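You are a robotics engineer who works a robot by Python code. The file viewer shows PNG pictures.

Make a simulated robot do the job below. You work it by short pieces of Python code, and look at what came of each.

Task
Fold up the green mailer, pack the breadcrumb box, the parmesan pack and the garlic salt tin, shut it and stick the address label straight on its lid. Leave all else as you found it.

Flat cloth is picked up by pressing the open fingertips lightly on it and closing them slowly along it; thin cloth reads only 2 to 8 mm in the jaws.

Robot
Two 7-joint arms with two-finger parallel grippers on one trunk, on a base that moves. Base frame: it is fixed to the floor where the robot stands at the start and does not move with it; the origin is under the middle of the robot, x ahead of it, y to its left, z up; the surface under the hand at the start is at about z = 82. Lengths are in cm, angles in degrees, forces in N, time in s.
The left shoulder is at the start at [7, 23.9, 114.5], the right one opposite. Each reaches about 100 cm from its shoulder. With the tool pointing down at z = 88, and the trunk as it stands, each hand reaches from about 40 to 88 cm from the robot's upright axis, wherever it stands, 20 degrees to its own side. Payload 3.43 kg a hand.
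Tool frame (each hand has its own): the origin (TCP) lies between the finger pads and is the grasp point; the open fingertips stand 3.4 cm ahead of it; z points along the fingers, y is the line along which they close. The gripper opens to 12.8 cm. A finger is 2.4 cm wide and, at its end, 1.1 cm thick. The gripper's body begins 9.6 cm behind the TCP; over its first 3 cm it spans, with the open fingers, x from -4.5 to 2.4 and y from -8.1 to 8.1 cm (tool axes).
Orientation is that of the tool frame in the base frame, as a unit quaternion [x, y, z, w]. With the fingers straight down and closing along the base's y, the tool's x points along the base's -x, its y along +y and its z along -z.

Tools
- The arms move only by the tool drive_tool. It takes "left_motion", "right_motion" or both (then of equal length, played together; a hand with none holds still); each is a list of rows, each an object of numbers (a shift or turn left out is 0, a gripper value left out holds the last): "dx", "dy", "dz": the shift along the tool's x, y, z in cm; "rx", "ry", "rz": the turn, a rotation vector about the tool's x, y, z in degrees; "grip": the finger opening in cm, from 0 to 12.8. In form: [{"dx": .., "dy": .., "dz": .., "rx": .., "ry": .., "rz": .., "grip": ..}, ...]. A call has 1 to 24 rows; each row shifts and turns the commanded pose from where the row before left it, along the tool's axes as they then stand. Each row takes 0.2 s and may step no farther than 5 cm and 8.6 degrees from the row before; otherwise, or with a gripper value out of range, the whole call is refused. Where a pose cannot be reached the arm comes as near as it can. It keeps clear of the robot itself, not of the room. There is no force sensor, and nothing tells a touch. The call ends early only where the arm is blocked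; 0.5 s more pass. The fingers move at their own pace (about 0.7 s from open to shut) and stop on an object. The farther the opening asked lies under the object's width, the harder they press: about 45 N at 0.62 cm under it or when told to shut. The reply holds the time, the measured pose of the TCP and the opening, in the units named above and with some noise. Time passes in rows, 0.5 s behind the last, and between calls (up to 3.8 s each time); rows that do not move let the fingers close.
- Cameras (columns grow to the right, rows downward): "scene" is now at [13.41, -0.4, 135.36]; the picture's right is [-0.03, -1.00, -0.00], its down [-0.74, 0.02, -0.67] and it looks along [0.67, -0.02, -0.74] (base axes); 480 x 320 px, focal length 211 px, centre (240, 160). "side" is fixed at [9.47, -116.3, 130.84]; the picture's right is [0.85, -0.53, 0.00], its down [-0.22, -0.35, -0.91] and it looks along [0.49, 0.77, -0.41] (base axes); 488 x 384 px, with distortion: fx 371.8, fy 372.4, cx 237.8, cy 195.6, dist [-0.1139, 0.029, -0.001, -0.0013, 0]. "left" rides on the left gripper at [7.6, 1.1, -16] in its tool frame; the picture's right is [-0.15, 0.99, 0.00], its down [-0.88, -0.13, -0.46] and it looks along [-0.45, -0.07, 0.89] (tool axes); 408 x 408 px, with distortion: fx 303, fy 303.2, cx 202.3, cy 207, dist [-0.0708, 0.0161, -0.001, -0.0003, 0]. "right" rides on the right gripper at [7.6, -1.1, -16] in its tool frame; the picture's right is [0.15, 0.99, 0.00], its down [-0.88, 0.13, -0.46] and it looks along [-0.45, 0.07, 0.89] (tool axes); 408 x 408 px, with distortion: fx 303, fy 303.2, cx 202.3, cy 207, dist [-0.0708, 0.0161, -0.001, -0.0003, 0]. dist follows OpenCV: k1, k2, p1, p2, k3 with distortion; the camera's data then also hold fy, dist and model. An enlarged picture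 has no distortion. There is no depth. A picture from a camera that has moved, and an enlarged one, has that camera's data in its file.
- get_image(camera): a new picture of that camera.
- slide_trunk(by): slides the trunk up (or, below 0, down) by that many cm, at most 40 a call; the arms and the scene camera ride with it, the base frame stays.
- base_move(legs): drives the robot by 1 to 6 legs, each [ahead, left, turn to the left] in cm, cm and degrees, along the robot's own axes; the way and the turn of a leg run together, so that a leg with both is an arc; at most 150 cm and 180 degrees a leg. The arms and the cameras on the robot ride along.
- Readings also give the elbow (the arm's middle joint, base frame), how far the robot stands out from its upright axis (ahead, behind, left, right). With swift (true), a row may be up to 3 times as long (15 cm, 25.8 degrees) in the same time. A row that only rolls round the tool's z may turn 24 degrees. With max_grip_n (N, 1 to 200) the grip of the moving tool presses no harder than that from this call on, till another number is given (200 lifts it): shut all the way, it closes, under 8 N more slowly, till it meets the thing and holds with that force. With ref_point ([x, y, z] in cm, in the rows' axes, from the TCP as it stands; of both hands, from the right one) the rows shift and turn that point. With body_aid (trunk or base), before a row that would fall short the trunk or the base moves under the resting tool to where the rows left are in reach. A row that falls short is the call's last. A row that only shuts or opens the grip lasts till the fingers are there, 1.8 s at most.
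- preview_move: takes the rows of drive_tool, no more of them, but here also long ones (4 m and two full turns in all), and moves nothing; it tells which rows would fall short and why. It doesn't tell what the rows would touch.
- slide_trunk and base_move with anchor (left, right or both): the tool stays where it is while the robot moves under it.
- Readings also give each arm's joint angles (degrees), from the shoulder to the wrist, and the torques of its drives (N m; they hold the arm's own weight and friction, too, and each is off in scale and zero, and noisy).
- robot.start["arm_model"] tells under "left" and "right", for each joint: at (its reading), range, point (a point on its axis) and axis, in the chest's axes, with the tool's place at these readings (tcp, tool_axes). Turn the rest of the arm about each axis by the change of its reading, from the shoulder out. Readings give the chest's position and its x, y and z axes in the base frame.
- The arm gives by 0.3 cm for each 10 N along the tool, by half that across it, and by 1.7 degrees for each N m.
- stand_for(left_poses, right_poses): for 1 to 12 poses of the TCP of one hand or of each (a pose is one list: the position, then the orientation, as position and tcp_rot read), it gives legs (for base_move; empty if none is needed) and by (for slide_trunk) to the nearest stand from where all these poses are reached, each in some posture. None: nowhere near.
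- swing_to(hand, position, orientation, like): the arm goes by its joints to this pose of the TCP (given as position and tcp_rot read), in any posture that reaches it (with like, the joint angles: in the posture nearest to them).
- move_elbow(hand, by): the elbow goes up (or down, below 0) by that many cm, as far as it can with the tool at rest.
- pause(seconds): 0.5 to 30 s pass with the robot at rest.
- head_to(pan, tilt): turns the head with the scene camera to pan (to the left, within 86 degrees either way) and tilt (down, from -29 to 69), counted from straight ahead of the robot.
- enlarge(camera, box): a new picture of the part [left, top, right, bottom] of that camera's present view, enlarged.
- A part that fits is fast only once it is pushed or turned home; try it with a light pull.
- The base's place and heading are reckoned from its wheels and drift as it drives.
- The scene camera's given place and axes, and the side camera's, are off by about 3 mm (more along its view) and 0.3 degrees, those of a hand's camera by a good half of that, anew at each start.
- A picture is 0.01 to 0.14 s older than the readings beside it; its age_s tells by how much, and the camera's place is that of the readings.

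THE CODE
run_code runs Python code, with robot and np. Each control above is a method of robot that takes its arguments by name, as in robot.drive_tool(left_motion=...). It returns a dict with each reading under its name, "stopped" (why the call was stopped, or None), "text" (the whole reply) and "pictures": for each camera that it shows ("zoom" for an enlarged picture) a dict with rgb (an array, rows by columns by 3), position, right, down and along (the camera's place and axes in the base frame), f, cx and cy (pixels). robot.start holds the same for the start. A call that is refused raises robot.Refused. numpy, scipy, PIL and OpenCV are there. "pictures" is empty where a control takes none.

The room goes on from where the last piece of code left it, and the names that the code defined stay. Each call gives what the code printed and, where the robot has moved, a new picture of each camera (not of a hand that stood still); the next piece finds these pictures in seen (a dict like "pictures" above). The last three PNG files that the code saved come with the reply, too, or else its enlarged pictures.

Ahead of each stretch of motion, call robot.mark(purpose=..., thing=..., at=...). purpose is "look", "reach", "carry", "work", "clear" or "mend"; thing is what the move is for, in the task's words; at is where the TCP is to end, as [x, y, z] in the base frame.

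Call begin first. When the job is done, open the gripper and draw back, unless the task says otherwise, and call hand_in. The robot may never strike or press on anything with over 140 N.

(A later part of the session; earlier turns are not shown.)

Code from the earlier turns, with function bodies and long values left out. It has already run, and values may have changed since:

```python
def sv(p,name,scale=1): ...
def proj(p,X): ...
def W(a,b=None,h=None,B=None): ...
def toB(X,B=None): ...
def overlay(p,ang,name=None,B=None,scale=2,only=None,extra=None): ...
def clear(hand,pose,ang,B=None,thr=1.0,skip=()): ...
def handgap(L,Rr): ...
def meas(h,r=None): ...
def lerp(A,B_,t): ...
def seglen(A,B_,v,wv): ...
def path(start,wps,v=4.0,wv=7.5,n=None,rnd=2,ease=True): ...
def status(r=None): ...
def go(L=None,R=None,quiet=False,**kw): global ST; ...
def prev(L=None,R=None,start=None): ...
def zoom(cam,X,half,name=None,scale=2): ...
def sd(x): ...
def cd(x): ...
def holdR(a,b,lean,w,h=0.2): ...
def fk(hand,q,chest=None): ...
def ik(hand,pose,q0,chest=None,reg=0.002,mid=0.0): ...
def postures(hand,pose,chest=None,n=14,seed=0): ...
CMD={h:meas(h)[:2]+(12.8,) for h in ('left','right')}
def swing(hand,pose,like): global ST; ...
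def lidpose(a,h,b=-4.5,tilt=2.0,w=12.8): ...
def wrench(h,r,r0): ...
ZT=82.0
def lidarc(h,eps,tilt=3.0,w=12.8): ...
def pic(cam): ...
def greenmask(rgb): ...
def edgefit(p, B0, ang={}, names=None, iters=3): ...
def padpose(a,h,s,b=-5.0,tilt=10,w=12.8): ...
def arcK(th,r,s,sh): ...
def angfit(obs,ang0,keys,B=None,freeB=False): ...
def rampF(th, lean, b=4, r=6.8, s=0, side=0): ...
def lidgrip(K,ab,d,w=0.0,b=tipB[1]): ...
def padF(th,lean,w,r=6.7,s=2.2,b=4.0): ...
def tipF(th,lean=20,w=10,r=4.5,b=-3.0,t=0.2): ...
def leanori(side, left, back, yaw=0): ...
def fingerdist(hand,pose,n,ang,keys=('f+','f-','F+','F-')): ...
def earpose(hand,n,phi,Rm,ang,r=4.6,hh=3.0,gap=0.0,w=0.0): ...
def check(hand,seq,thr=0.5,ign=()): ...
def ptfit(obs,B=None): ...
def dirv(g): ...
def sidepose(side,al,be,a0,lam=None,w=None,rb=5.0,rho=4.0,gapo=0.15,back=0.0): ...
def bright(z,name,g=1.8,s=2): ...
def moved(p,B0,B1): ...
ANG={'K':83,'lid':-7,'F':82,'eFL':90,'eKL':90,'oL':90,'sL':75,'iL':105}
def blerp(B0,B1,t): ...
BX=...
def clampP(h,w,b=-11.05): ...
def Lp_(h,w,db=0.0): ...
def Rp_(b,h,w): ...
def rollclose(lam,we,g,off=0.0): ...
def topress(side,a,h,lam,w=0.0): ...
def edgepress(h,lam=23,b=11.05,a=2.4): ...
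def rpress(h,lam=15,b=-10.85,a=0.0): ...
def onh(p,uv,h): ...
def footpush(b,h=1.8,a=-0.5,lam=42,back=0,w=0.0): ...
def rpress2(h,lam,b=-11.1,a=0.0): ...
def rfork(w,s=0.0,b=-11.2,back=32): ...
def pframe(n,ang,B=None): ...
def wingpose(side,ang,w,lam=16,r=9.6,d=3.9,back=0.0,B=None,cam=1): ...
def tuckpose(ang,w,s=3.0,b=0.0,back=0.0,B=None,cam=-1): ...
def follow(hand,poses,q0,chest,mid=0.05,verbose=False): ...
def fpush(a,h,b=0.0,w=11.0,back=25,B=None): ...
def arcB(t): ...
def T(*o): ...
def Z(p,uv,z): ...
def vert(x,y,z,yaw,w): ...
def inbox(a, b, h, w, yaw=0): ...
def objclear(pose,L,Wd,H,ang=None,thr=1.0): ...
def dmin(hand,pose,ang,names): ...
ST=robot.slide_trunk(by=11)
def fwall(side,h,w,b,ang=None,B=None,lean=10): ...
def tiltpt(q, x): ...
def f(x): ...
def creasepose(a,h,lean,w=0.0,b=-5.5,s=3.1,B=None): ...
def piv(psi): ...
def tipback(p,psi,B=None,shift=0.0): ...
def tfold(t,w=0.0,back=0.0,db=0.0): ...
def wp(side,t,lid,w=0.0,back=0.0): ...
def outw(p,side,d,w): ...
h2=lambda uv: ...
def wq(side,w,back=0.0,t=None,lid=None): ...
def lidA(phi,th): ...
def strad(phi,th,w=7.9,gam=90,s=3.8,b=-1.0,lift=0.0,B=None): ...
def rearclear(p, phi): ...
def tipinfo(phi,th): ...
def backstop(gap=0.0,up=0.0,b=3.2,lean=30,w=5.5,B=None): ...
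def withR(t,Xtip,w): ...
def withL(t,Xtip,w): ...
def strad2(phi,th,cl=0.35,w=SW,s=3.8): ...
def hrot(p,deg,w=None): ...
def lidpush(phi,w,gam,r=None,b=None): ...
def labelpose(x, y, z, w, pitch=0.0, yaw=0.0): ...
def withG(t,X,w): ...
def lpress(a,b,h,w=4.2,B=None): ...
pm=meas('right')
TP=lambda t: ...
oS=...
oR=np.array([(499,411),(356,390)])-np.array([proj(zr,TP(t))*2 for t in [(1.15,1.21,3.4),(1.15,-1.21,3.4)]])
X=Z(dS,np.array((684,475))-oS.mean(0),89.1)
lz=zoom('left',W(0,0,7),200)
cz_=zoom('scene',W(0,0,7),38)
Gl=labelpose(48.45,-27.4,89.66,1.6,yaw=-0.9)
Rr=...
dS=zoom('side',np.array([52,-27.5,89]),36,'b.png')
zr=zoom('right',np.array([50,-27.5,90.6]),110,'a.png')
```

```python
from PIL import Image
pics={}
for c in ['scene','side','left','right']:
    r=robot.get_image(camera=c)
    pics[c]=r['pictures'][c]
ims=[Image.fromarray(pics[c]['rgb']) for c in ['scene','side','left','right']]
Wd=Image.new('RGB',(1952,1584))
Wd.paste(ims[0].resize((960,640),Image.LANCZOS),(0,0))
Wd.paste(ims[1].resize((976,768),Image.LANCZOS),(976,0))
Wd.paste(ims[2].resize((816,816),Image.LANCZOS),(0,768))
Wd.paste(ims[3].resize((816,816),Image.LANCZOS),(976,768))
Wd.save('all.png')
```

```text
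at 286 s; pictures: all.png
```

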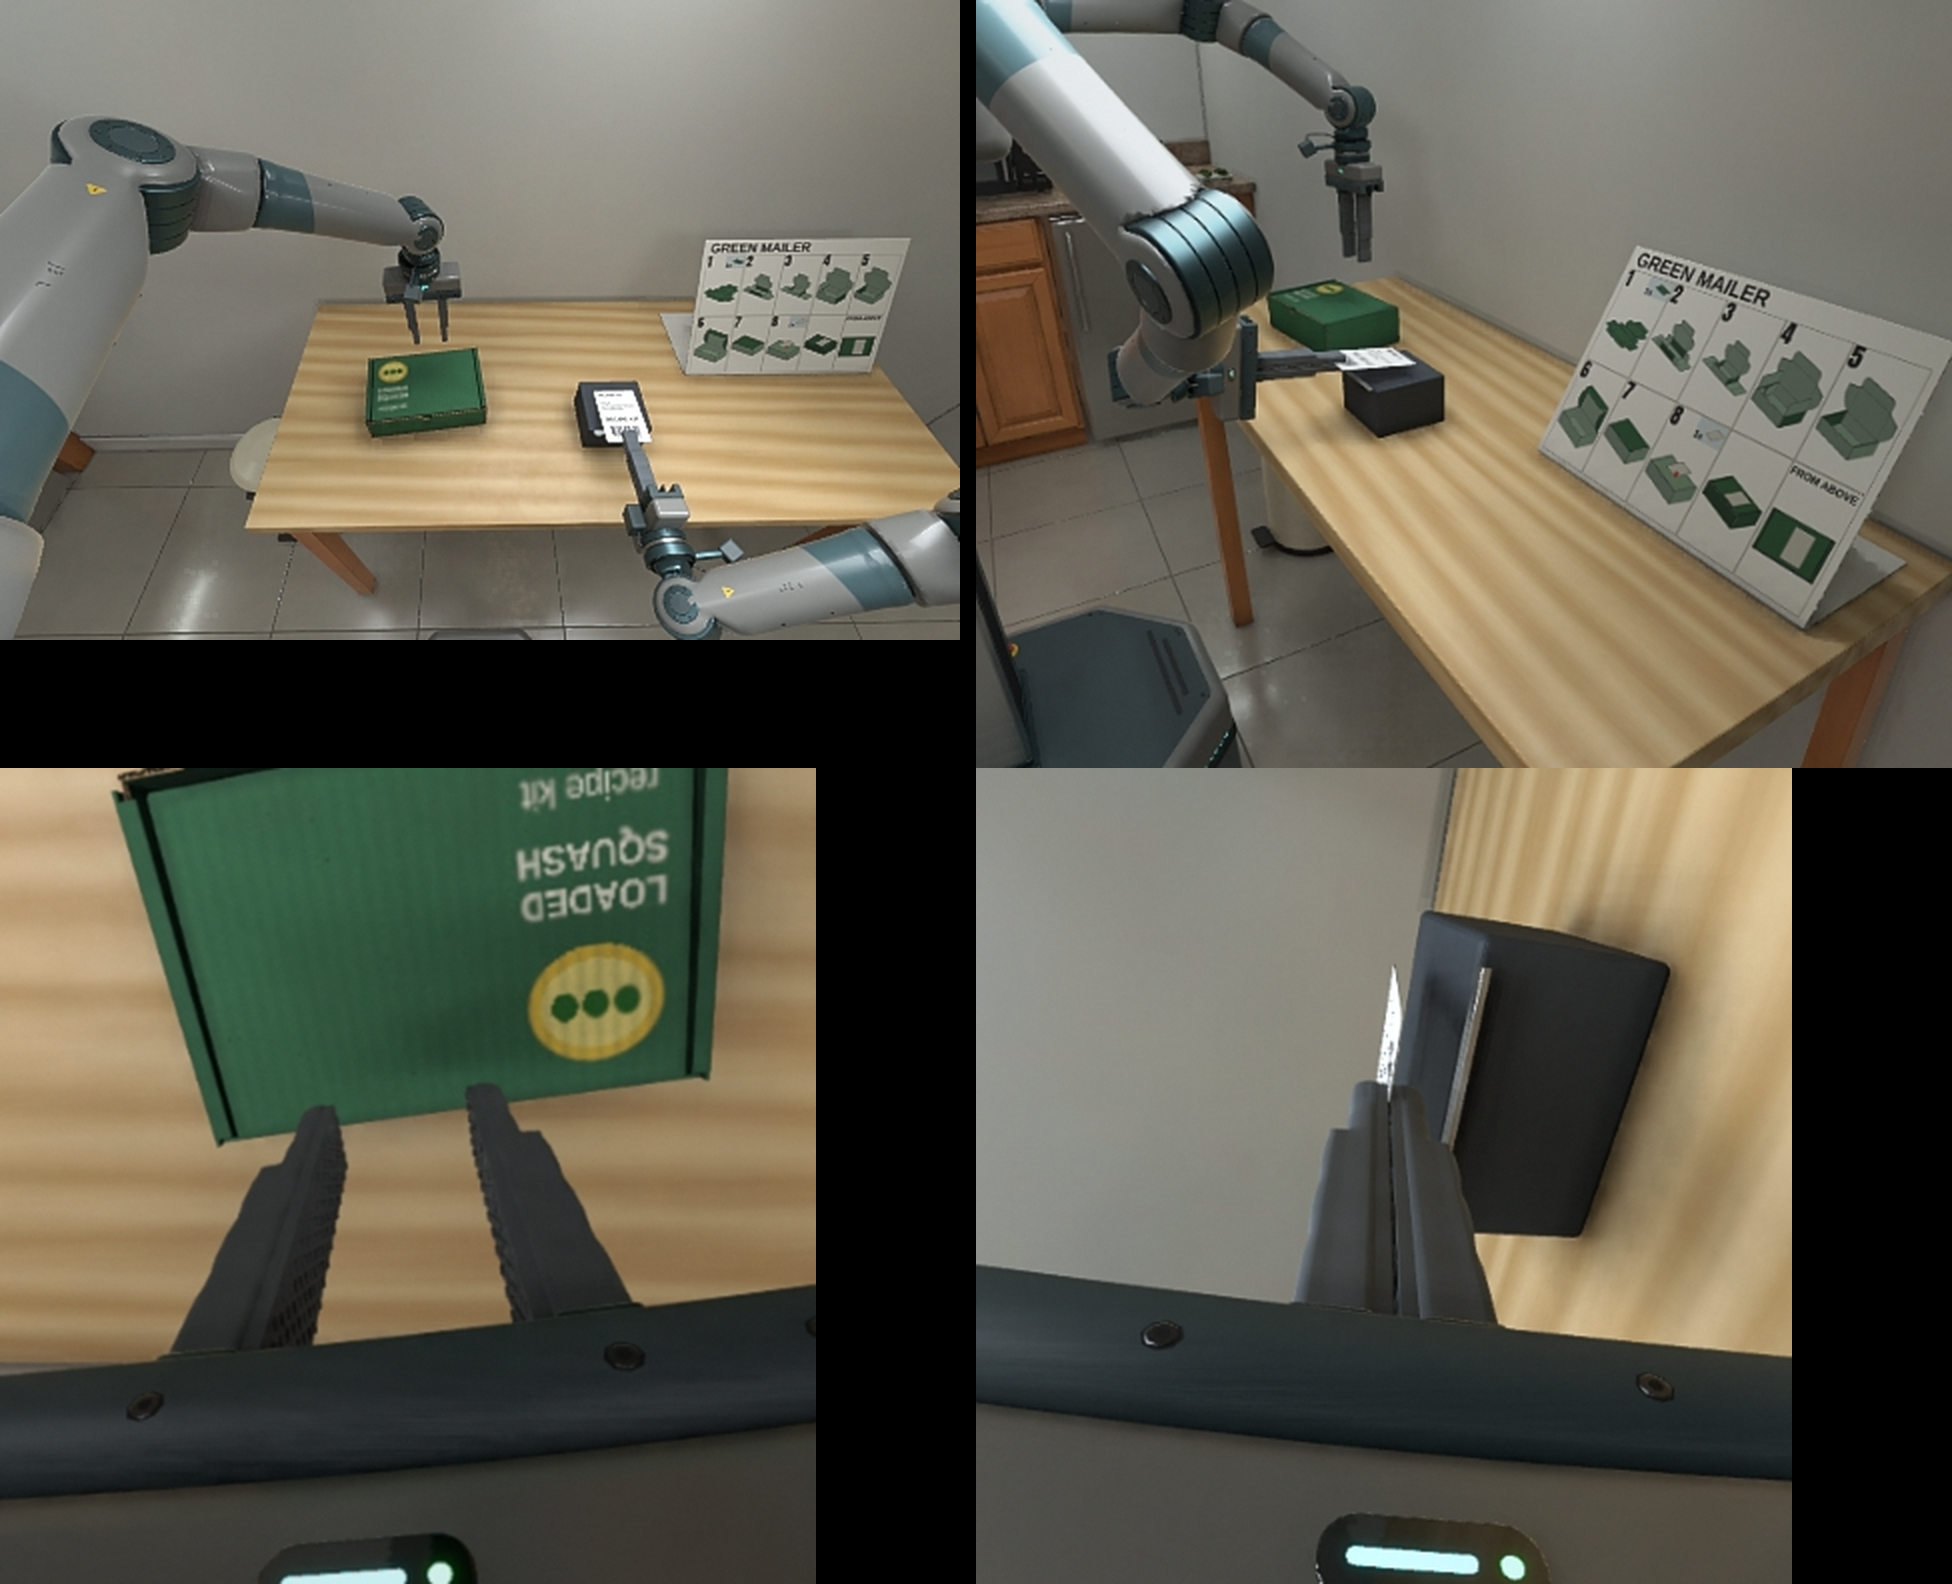

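```python
z=robot.enlarge(camera='side',box=[355,220,455,299])['pictures']['zoom']; sv(z,'board.png',2)
def lab(a,b,h,w=0.0,pitch=9.0,dyaw=0.0):
    X=W(a,b,h); return labelpose(X[0],X[1],X[2],w,pitch,BX['yaw']+dyaw)
def labcorners(P,ahead=9.95,off=0.0):
    tip=P[0]+P[1][:,2]*3.4; zx=P[1][:,2]; xx=P[1][:,0]
    return np.array([tip+zx*s+xx*(t+off) for s,t in ((ahead,-3.8),(ahead,3.8),(ahead-11.4,3.8),(ahead-11.4,-3.8))])
hover=lab(-4.2,-2.1,9.5)
mid=lerp(CMD['right'],hover,0.45); mid=(mid[0]+np.array([0,0,1.8]),mid[1],0.0)
mid2=lerp(CMD['right'],hover,0.85); mid2=(mid2[0]+np.array([0,0,1.3]),mid2[1],0.0)
pr=path(CMD['right'],[mid,mid2,hover],v=3.2)
print(len(pr))
for P in pr:
    C=labcorners(P)
    print(np.round(P[0],1), 'labmin z',round(C[:,2].min(),2),'gap',handgap(CMD['left'],P), clear('right',P,ANG,thr=1.0))
print(toB(labcorners(hover)))
r=prev(R=pr)
```

```text
13
[ 44.8 -25.9  93.1] labmin z 91.19 gap (34.58863121336464, 'f-') []
[ 45.7 -23.1  93.3] labmin z 91.43 gap (31.662395440975818, 'f-') []
[ 46.6 -20.2  93.6] labmin z 91.67 gap (28.758867896488976, 'f-') []
[ 47.5 -17.4  93.8] labmin z 91.88 gap (25.886035188761976, 'f-') []
[ 48.4 -14.5  94. ] labmin z 92.04 gap (23.055401108455264, 'f-') []
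[ 49.3 -11.6  94.1] labmin z 92.09 gap (20.28961569008083, 'f-') []
[50.2 -8.8 94. ] labmin z 92.06 gap (17.620758963086132, 'f-') []
[51.1 -5.9 93.9] labmin z 91.94 gap (15.103395064580528, 'f-') []
[52.  -3.  93.8] labmin z 91.73 gap (12.829532307924858, 'f-') []
[52.9 -0.2 93.5] labmin z 91.45 gap (10.950148043451641, 'f-') []
[53.8  2.7 93.1] labmin z 91.03 gap (9.712507938941704, 'f-') []
[54.7  5.4 92.4] labmin z 90.34 gap (8.86860279173213, 'f-') []
[55.1  6.8 92. ] labmin z 89.94 gap (8.54921674606801, 'f-') []
[[ 5.63  1.7   7.94]
 [ 5.63 -5.9   7.94]
 [-5.63 -5.9   9.73]
 [-5.63  1.7   9.73]]
every row is in reach
at 286 s; pictures: scene, side, board.png
```

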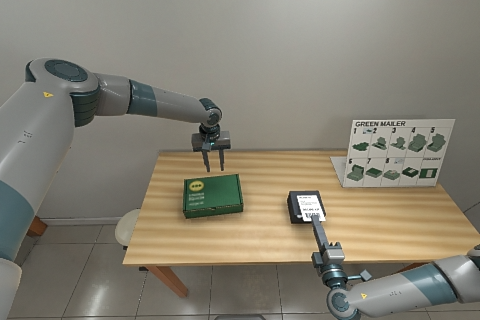

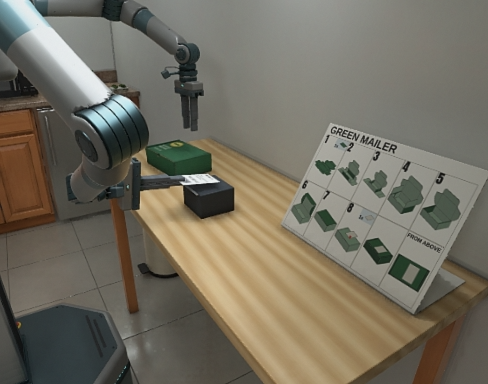

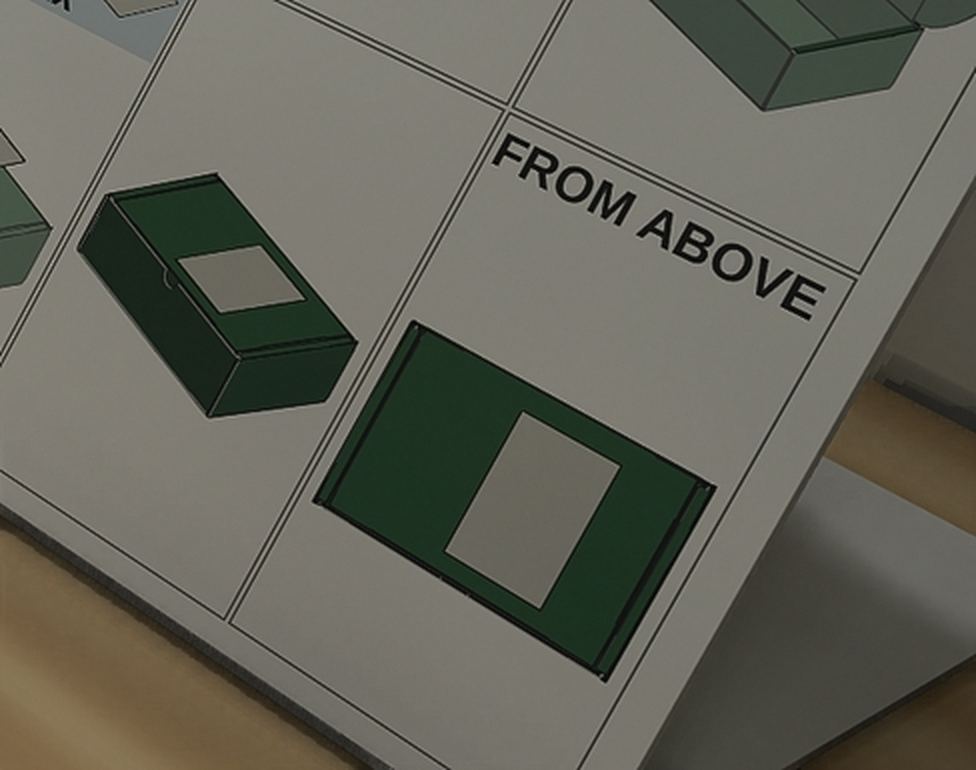

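```python
robot.mark(purpose='carry',thing='address label',at=[float(v) for v in hover[0]])
go(R=pr)
zl=zoom('left',W(0,0,7),200,'zl.png')
zs=zoom('scene',W(0,0,7),38,'zs.png')
zr=zoom('right',W(0,-2,8),120,'zr.png')
```

```text
left tcp [67.35  8.14 99.91] tipB [ 4.71 -2.09 14.51] err [-0.05  0.29  0.01] rot [-0.34 -0.02 -0.11] w 4.3 q [92.5, 13.6, -124.1, 76.8, 101.3, -57.8, 64.8]
right tcp [55.21  6.73 92.13] tipB [-4.15 -2.19  9.61] err [ 0.06 -0.1   0.1 ] rot [ 0.15 -0.15  0.22] w 0.01 q [38.8, 9.1, -104.2, 91.0, -44.9, -87.9, 15.0]
chest [0.68, 0.09, 140.88] stopped None
at 290 s; pictures: scene, right, side, zl.png, zs.png, zr.png
```

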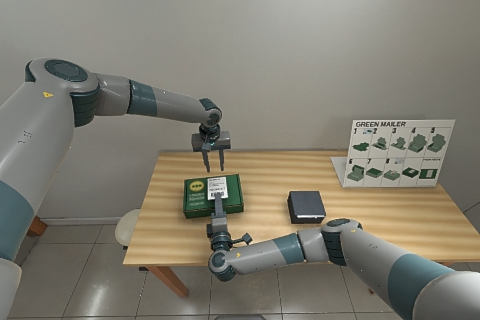

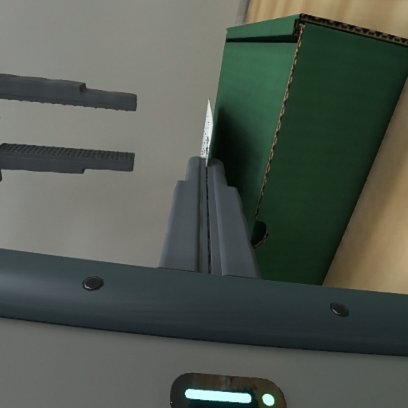

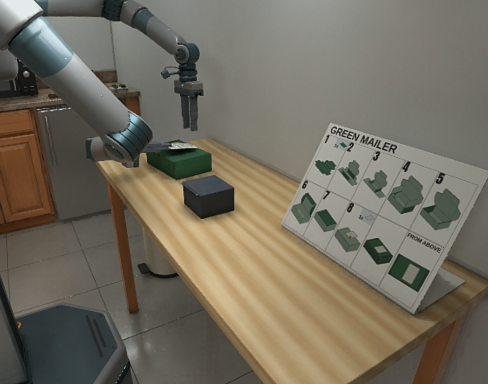

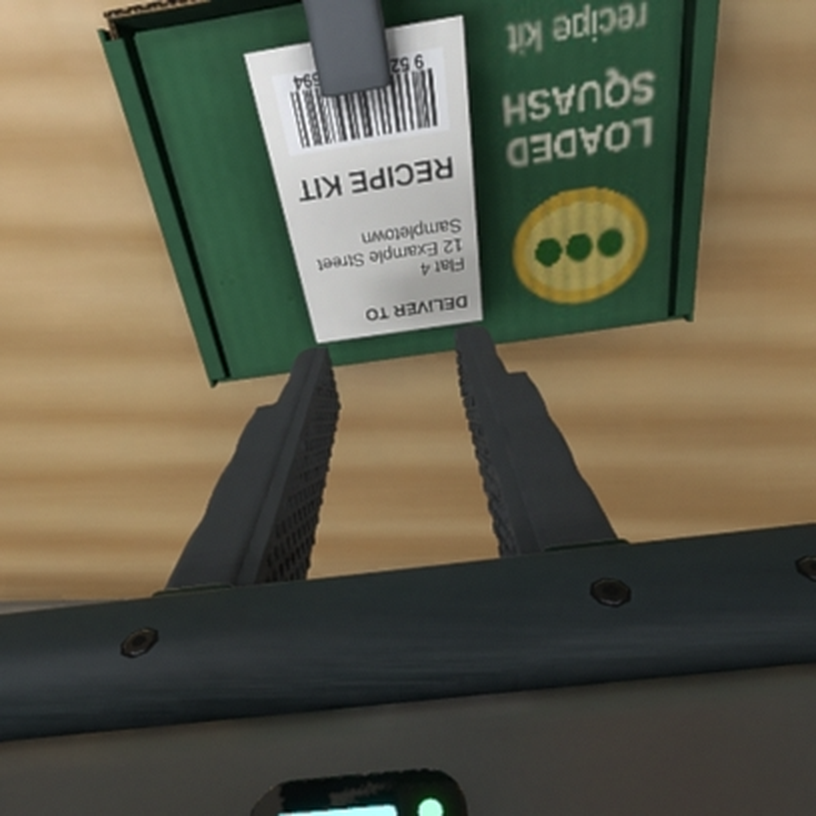

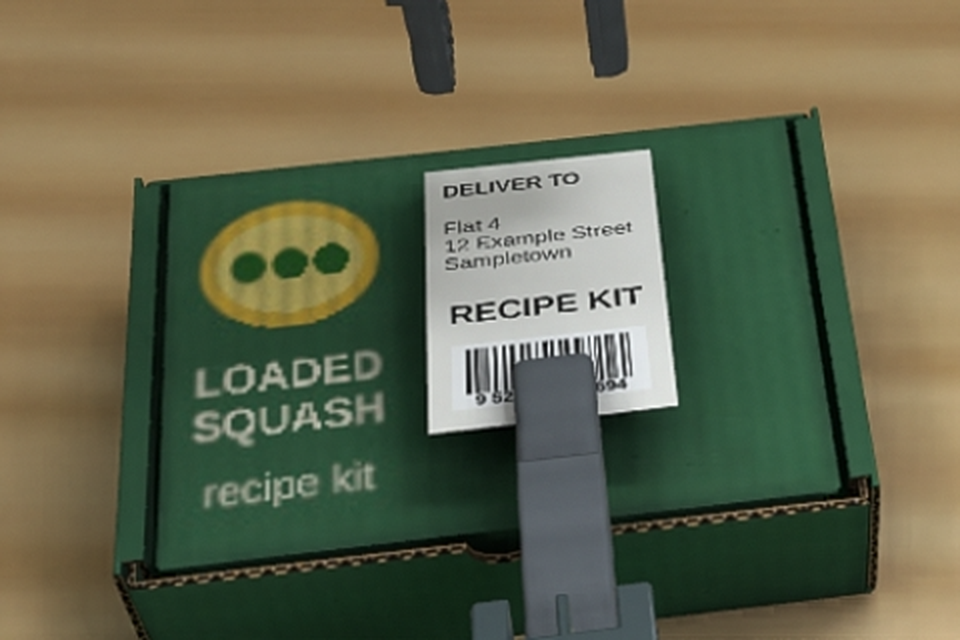

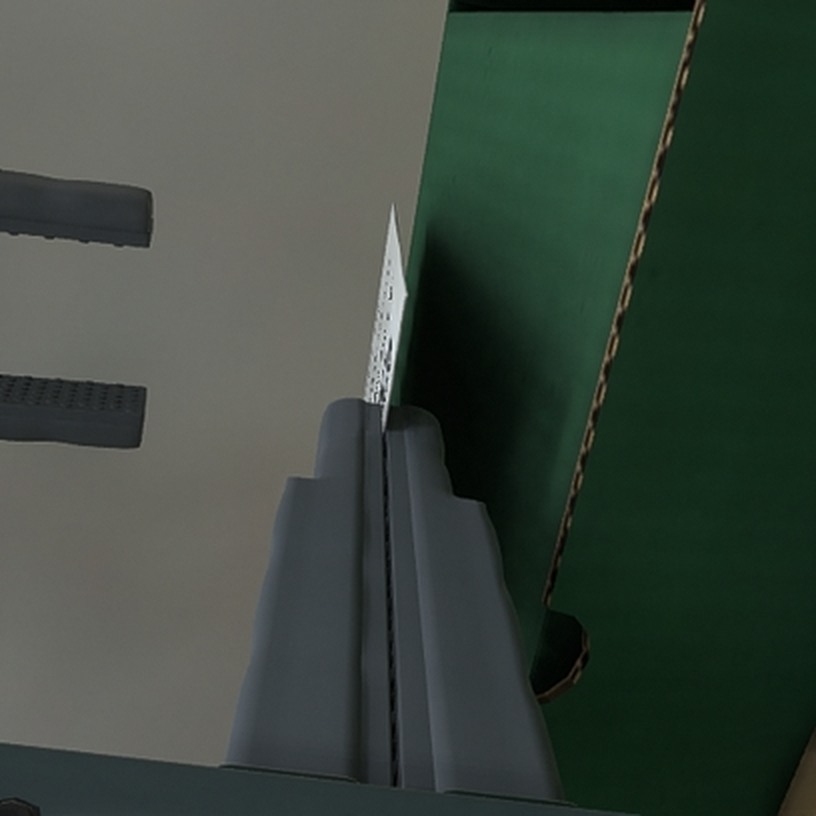

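```python
cl={'farL':(483,321),'farR':(316,343),'nearR':(244,54),'nearL':(463,15)}
cs_={'farL':(424,172),'farR':(650,149),'nearR':(678,406),'nearL':(428,435)}
hh={'farL':8.0,'farR':8.0,'nearR':9.8,'nearL':9.8}
for k in cl:
    print(k,'left',Z(zl,cl[k],ZT+hh[k]),'scene',Z(zs,cs_[k],ZT+hh[k]))
    print('   tri',T((zl,cl[k]),(zs,cs_[k])))
# lid edges
for n,uv in {'hingeR':(228,381),'hingeL':(675,317),'frontR':(135,34),'wallR back':(212,387),'wallR front':(98,33),'wallL back':(692,321),'wallL fr':(719,2)}.items():
    print(n,Z(zl,uv,ZT+7.05))
for n,uv in {'hingeL':(170,184),'hingeR':(785,119),'frontL':(158,569),'frontR':(840,491),'wallL back':(136,179),'wallL front':(114,575),'wallR back':(817,108),'wallR front':(878,484)}.items():
    print(n,Z(zs,uv,ZT+7.05))
```

```text
farL left [68.09 12.06 90.  ] scene [67.95 12.15 90.  ]
   tri (array([68.18, 12.15, 89.69]), array([0.05, 0.05]))
farR left [68.77  4.33 90.  ] scene [68.73  4.54 90.  ]
   tri (array([68.66,  4.45, 90.18]), array([0.1, 0.1]))
nearR left [57.45  3.29 91.8 ] scene [57.42  3.37 91.8 ]
   tri (array([57.44,  3.33, 91.8 ]), array([0.04, 0.04]))
nearL left [56.7  10.93 91.8 ] scene [56.6  10.96 91.8 ]
   tri (array([56.68, 10.96, 91.66]), array([0.02, 0.02]))
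hingeR [70.88 -0.42 89.05]
hingeL [68.63 21.19 89.05]
frontR [56.32 -1.4  89.05]
wallR back [71.16 -1.28 89.05]
wallR front [56.22 -2.81 89.05]
wallL back [68.86 22.03 89.05]
wallL fr [56.42 20.79 89.05]
hingeL [68.38 20.92 89.05]
hingeR [70.64 -0.07 89.05]
frontL [53.8  19.24 89.05]
frontR [55.94 -1.56 89.05]
wallL back [68.62 22.11 89.05]
wallL front [53.63 20.55 89.05]
wallR back [71.1  -1.19 89.05]
wallR front [56.16 -2.75 89.05]
at 290 s; pictures: none, as the robot has not moved
```

```python
Rdown=lab(-4.2,-2.1,8.55)
Lp=lpress(4.3,-2.25,7.15)
print(clear('right',Rdown,ANG,thr=1.0),handgap(Lp,Rdown))
pR=path(CMD['right'],[Rdown],n=3)
pL=[lerp(CMD['left'],lpress(4.3,-2.25,8.2),t) for t in (0.15,0.45,0.8,1.0)]+[lpress(4.3,-2.25,7.6),lpress(4.3,-2.25,7.3),Lp]
r=prev(L=pL,R=pR)
if 'every row' in r['text']:
    robot.mark(purpose='work',thing='address label',at=[float(v) for v in Lp[0]])
    t0=ST.get('left_joint torques',None)
    go(L=pL,R=pR)
    zl=zoom('left',W(0,0,7),200,'zl.png')
    zs=zoom('scene',W(0,0,7),38,'zs.png')
    zr=zoom('right',W(0,-2,8),100,'zr.png')
```

```text
[('F', 'F+', 0.69), ('lid', 'f+', 0.63)] (7.183760427649879, 'f-')
every row is in reach
left tcp [67.12  8.   92.86] tipB [ 4.48 -2.2   7.46] err [0.16 0.09 0.31] rot [-0.22 -0.13  0.1 ] w 4.31 q [85.2, 11.7, -124.6, 70.8, 97.7, -54.6, 64.3]
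right tcp [55.27  6.84 91.16] tipB [-4.08 -2.1   8.64] err [0.12 0.01 0.08] rot [-0.1  -0.16  0.01] w 0.01 q [38.7, 8.6, -105.2, 88.9, -45.0, -87.5, 16.7]
chest [0.53, 0.21, 141.07] stopped None
at 291 s; pictures: scene, right, left, side, zl.png, zs.png, zr.png
```

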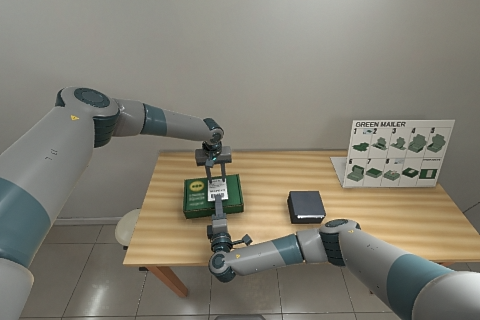

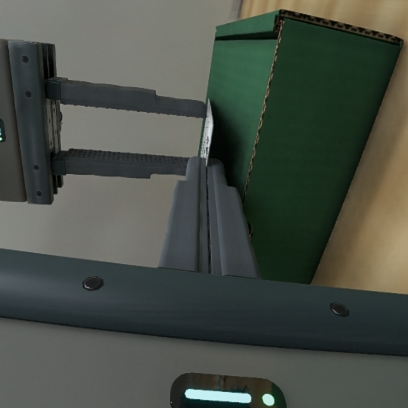

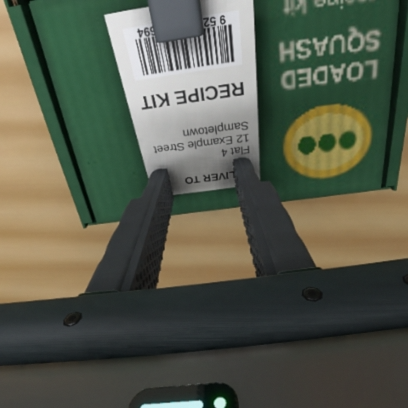

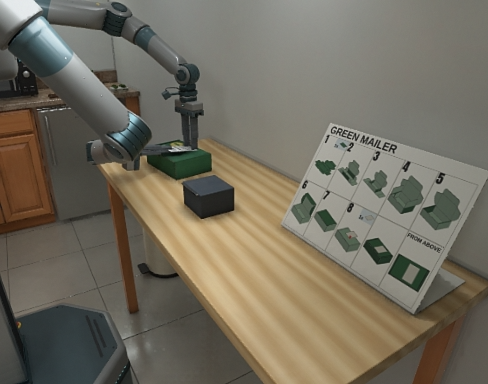

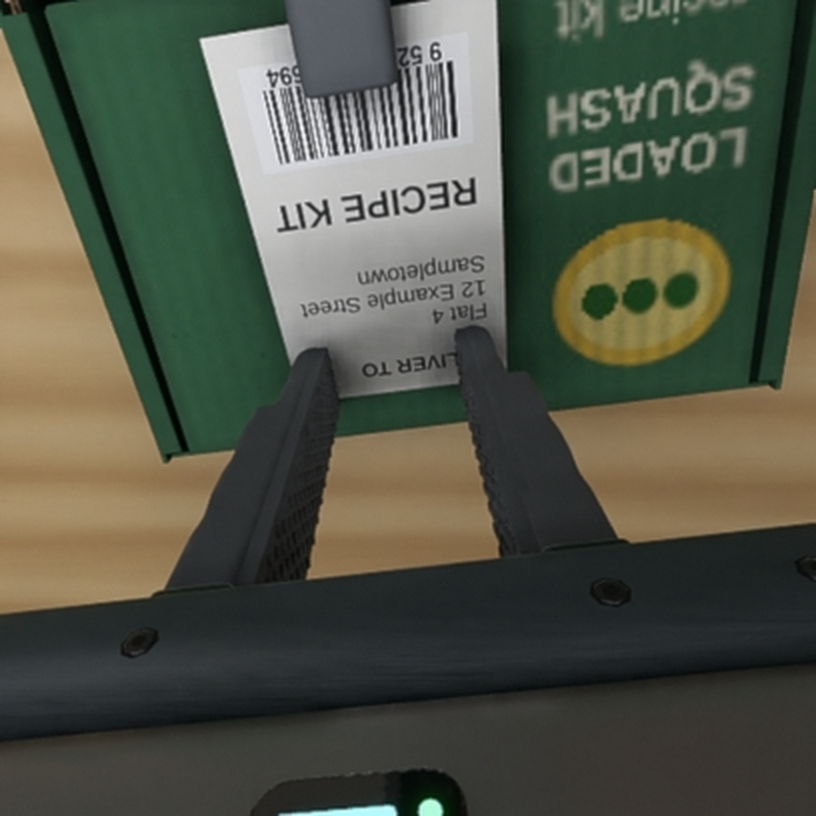

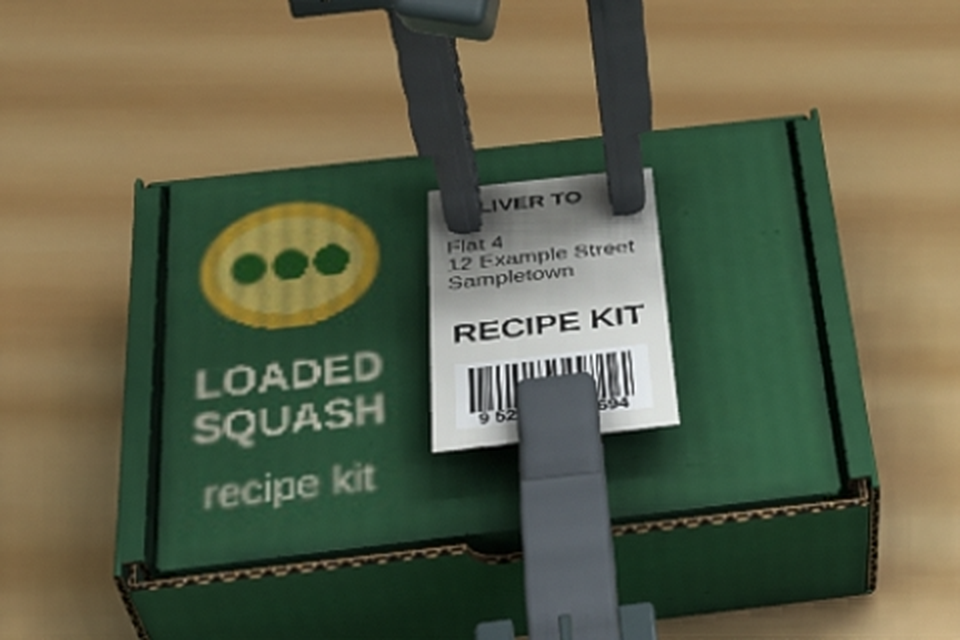

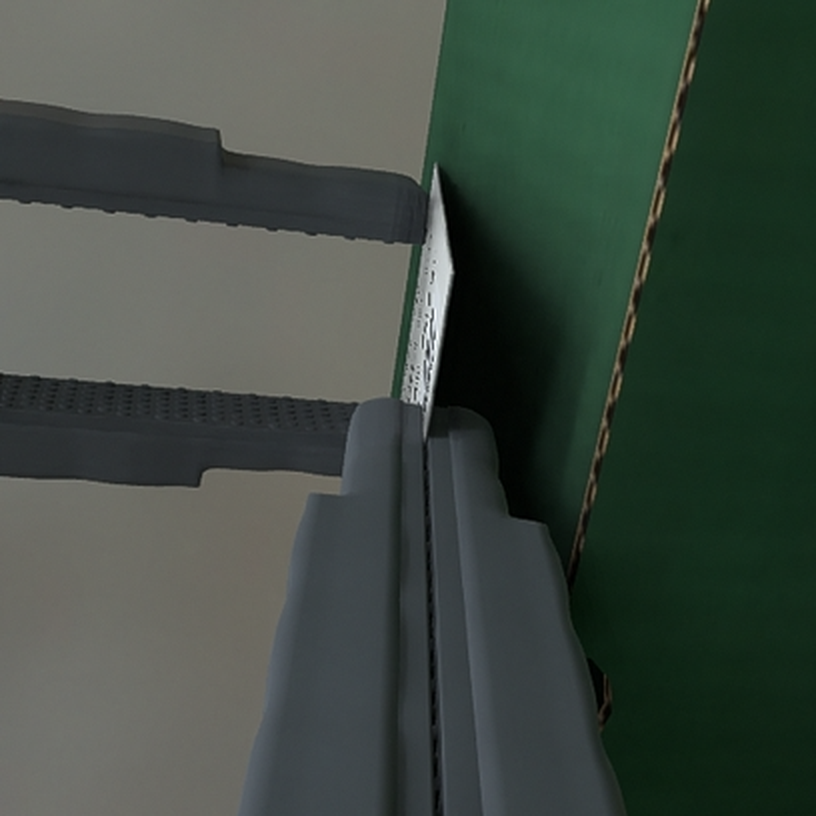

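```python
P0=CMD['right']; zx=P0[1][:,2]
def back(d,w,up=0.0): return (P0[0]-zx*d+np.array([0,0,up]),P0[1],w)
pR=[back(0,0.6,0.0),back(0.5,0.6,0.0),back(1.2,0.6,0.0),back(2.0,0.6,0.0),back(3.2,0.6,0.1),back(5.0,1.2,0.6),back(7.0,2.0,1.2),back(8.0,2.5,1.5)]
pL=[CMD['left']]*3+[lpress(4.3,-2.25,7.0),lpress(4.3,-2.25,6.8),lpress(4.3,-2.25,6.65),lpress(4.3,-2.25,6.6),lpress(4.3,-2.25,6.6)]
for P in pR: print(clear('right',P,ANG,thr=0.8))
r=prev(L=pL,R=pR)
if 'every row' in r['text']:
    robot.mark(purpose='clear',thing='address label',at=[float(v) for v in pR[-1][0]])
    go(R=pR[:1],quiet=True)
    go(L=pL[1:],R=pR[1:])
    zl=zoom('left',W(0,0,7),200,'zl.png')
    zs=zoom('scene',W(0,0,7),38,'zs.png')
    zr=zoom('right',W(0,-2,8),100,'zr.png')
```

```text
[('F', 'f+', 0.73), ('F', 'F+', 0.53), ('lid', 'f+', 0.33), ('tuck', 'f+', 0.78)]
[('F', 'f+', 0.73), ('lid', 'f+', 0.44), ('tuck', 'f+', 0.78)]
[('F', 'f+', 0.73), ('lid', 'f+', 0.54), ('tuck', 'f+', 0.78)]
[('F', 'f+', 0.73), ('lid', 'f+', 0.68), ('tuck', 'f+', 0.78)]
[]
[]
[]
[]
every row is in reach
left tcp [67.04  8.   92.48] tipB [ 4.41 -2.18  7.08] err [0.08 0.09 0.48] rot [-0.1  -0.35  0.21] w 4.3 q [84.6, 11.1, -125.3, 69.9, 97.8, -53.8, 64.1]
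right tcp [47.35  5.98 93.86] tipB [-12.04  -2.11  11.34] err [ 0.06 -0.03  0.03] rot [ 0.05 -0.26  0.35] w 2.54 q [35.1, 10.5, -107.9, 100.5, -49.5, -96.9, 10.8]
chest [0.44, -0.05, 141.25] stopped None
at 294 s; pictures: scene, right, left, side, zl.png, zs.png, zr.png
```

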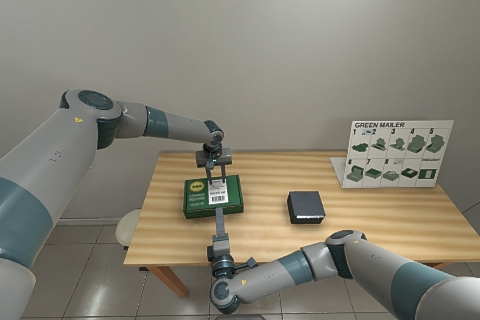

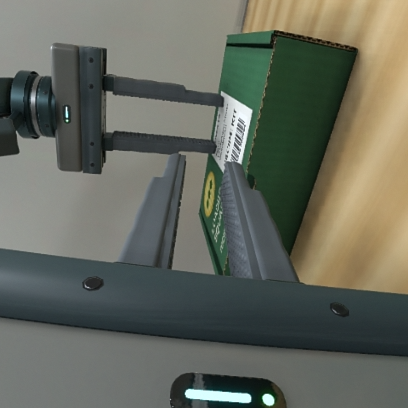

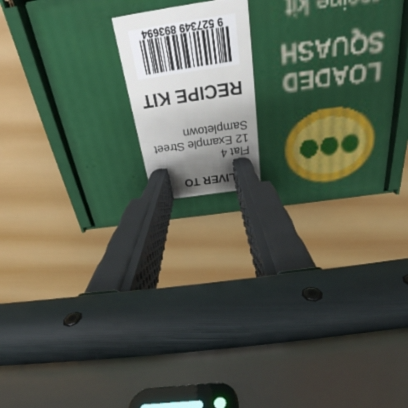

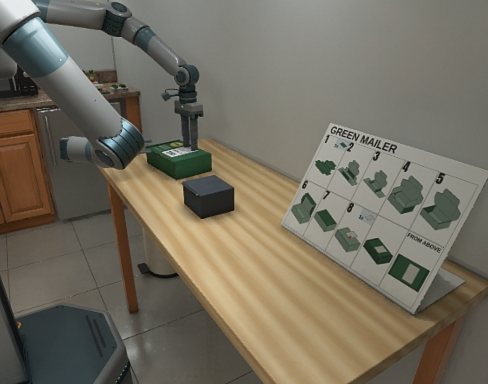

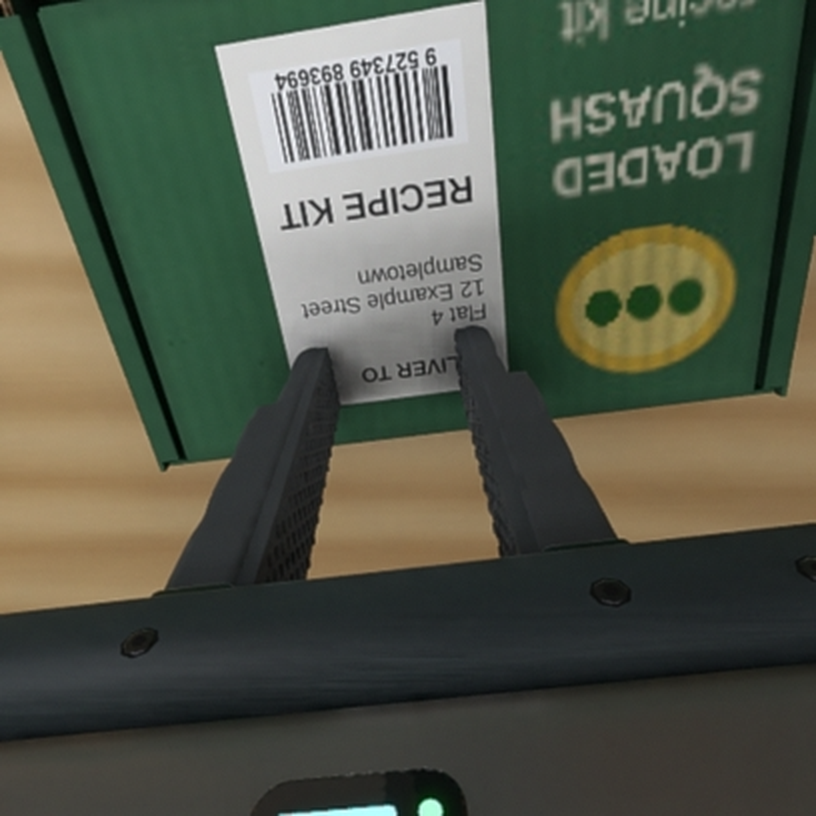

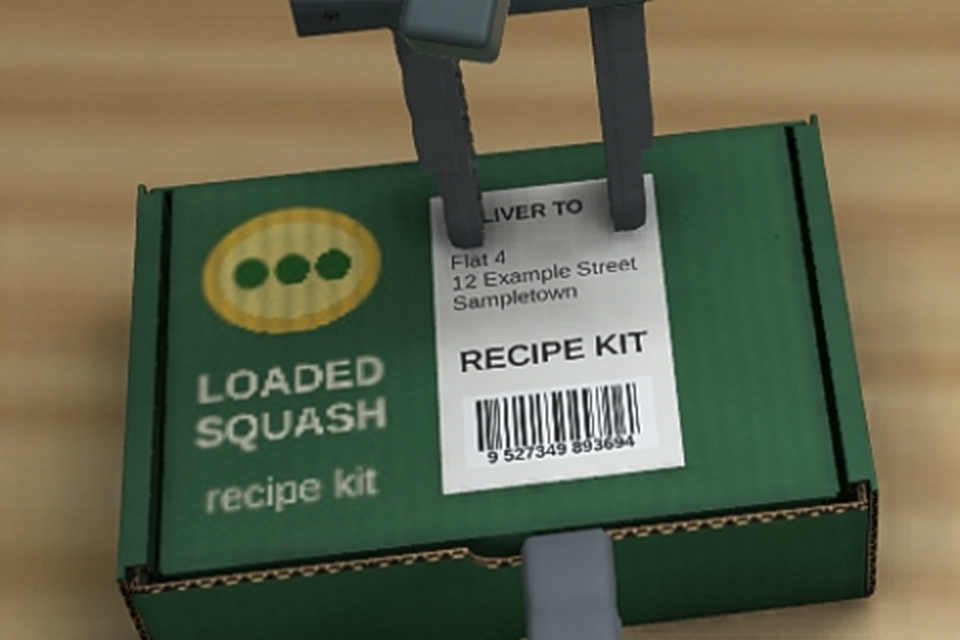

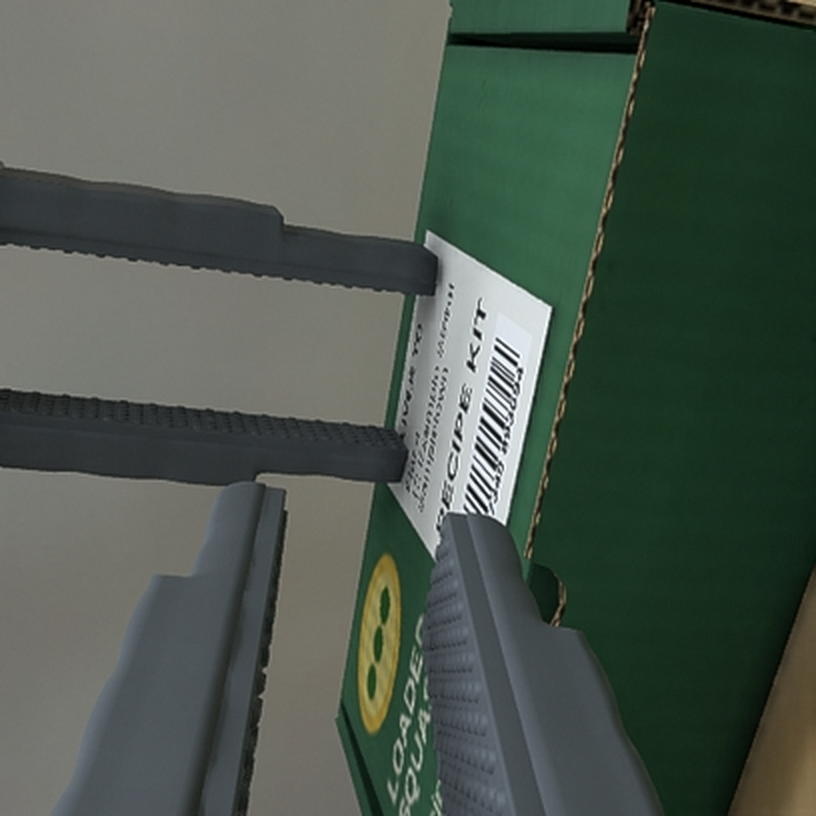

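```python
for k,o in {'nearR':((zl,(215,46)),(zs,(685,466)),(zr,(552,307))),'farR':((zs,(653,173)),(zr,(427,231))),'farL':((zs,(430,197)),(zr,(388,483))),'nearL':((zl,(484,0)),(zs,(443,494)))}.items():
    X,e=T(*o); print(k,toB(X).round(2),e)
pL=[lpress(4.3,-2.25,7.5),lpress(3.8,-2.25,8.3,3.2),lpress(2.0,-2.25,8.6,1.8),lpress(0.3,-2.25,8.3,1.0),lpress(-0.1,-2.25,7.6,1.0),lpress(-0.1,-2.25,7.0,1.0),lpress(-0.1,-2.25,6.65,1.0),lpress(-0.1,-2.25,6.45,1.0),lpress(-0.1,-2.25,6.45,1.0)]
r=prev(L=pL)
if 'every row' in r['text']:
    robot.mark(purpose='work',thing='address label',at=[float(v) for v in pL[-1][0]])
    go(L=pL)
    zl=zoom('left',W(0,0,7),200,'zl.png')
    zs=zoom('scene',W(0,0,7),38,'zs.png')
    zr=zoom('right',W(0,-2,8),100,'zr.png')
```

```text
nearR [-5.67 -5.97  6.66] [0.04 0.13 0.17]
farR [ 5.75 -5.95  7.  ] [0.14 0.14]
farL [5.84 1.74 6.87] [0.12 0.12]
nearL [-5.64  1.8   6.51] [0.01 0.01]
every row is in reach
left tcp [62.61  7.59 92.31] tipB [-0.03 -2.12  6.91] err [0.03 0.13 0.46] rot [ 0.02 -0.46  0.1 ] w 0.91 q [86.0, 13.1, -126.6, 80.7, 91.7, -52.1, 74.5]
right tcp [47.33  5.99 93.89] tipB [-12.06  -2.1   11.37] err [ 0.04 -0.02  0.06] rot [ 0.05 -0.26  0.35] w 2.54 q [35.1, 10.4, -108.0, 100.5, -49.5, -97.0, 10.8]
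chest [0.46, -0.03, 141.27] stopped None
at 296 s; pictures: scene, left, side, zl.png, zs.png, zr.png
```

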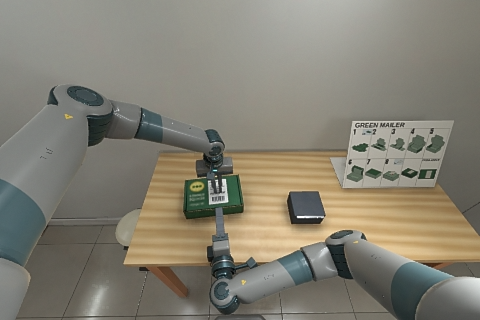

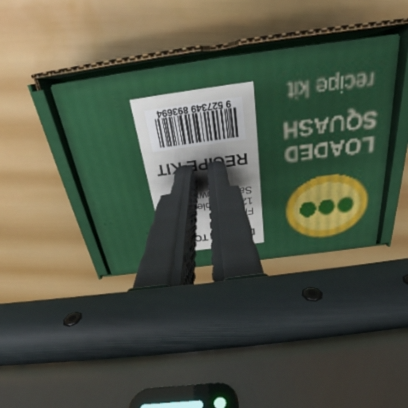

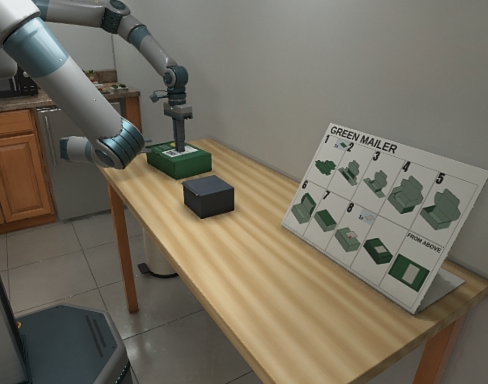

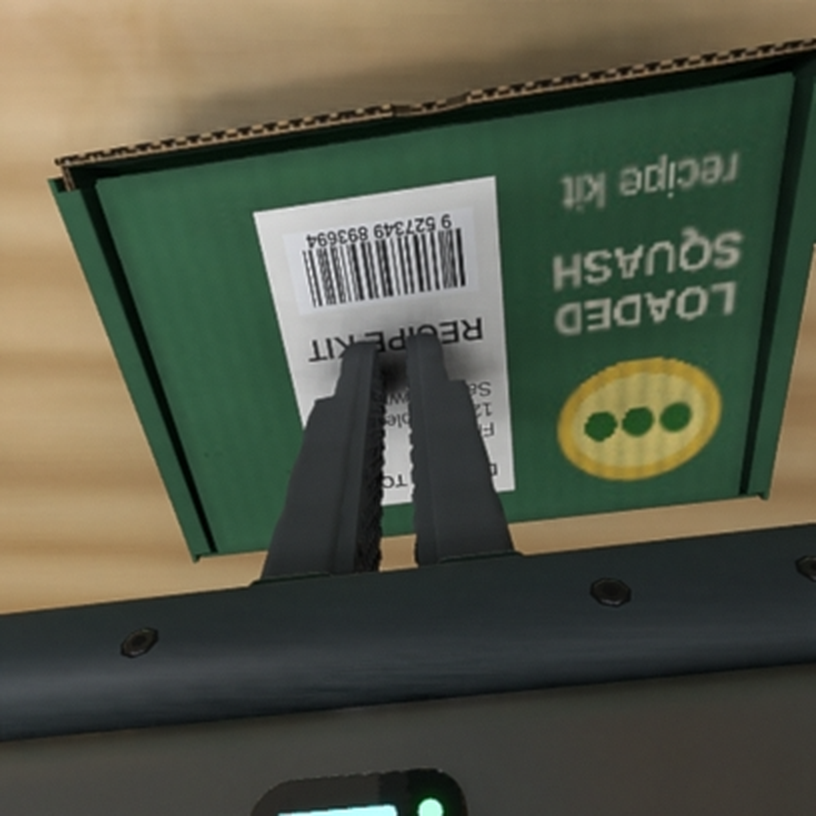

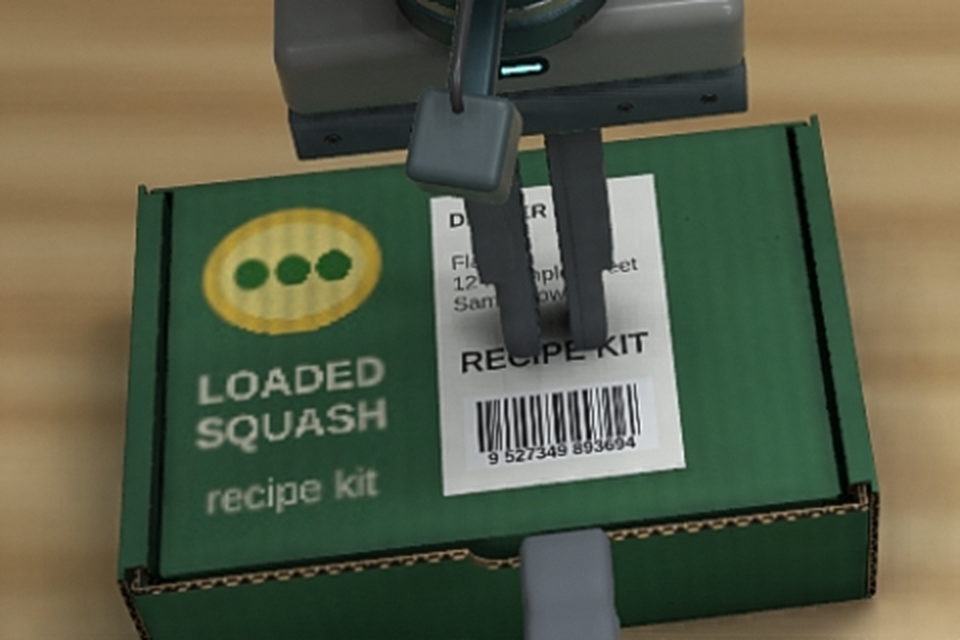

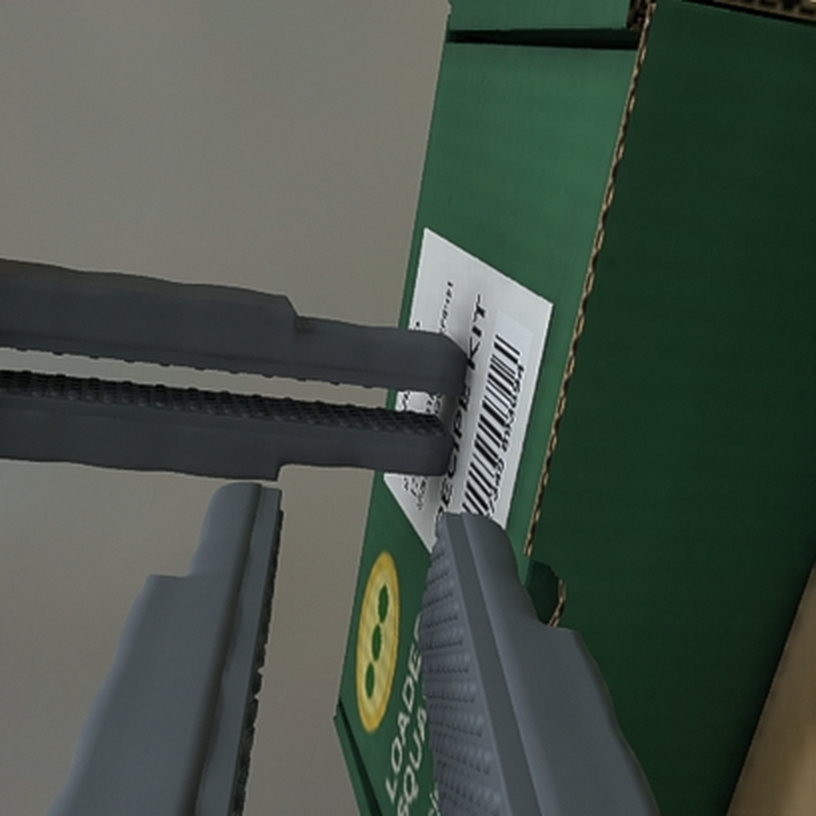

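```python
pL=[lpress(-0.1,-2.25,7.3,1.0),lpress(-0.6,-2.25,8.1,2.0),lpress(-2.2,-2.25,8.4,3.4),lpress(-3.9,-2.25,8.1,4.2),lpress(-4.3,-2.25,7.4,4.2),lpress(-4.3,-2.25,6.85,4.2),lpress(-4.3,-2.25,6.5,4.2),lpress(-4.3,-2.25,6.3,4.2),lpress(-4.3,-2.25,6.3,4.2),lpress(-4.3,-2.25,6.3,4.2)]
Rend=labelpose(46.0,-17.0,102.0,8.0,pitch=25,yaw=15)
pR=path(CMD['right'],[Rend],n=len(pL))
for a_,b_ in zip(pL,pR): print(handgap(a_,b_),clear('right',b_,ANG,thr=2.0))
r=prev(L=pL,R=pR)
if 'every row' in r['text']:
    robot.mark(purpose='work',thing='address label',at=[float(v) for v in pL[-1][0]])
    go(L=pL,R=pR)
    zl=zoom('left',W(0,0,7),200,'zl.png')
    zs=zoom('scene',W(0,0,7),38,'zs.png')
```

```text
(10.644049618350044, 'f-') []
(10.810955476858037, 'f-') []
(9.833769375360662, 'f-') []
(8.313488040725126, 'f-') []
(8.565080008855269, 'f-') []
(10.183100529245069, 'f-') []
(12.156133993502468, 'f-') []
(14.314090317347931, 'f-') []
(16.57064127246639, 'f-') []
(17.71748139905187, 'f-') []
every row is in reach
left tcp [58.29  7.02 92.12] tipB [-4.38 -2.24  6.72] err [-0.11  0.    0.42] rot [ 0.03 -0.57  0.1 ] w 4.21 q [85.6, 15.0, -125.7, 89.3, 84.5, -53.1, 83.9]
right tcp [ 43.15 -17.74 103.44] tipB [-19.   -24.8   20.01] err [0.13 0.06 0.  ] rot [ 0.27 -0.03  0.01] w 8.04 q [47.3, 51.9, -112.9, 142.8, -37.6, -83.6, 5.9]
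chest [0.33, -0.12, 141.39] stopped None
at 299 s; pictures: scene, right, left, side, zl.png, zs.png
```

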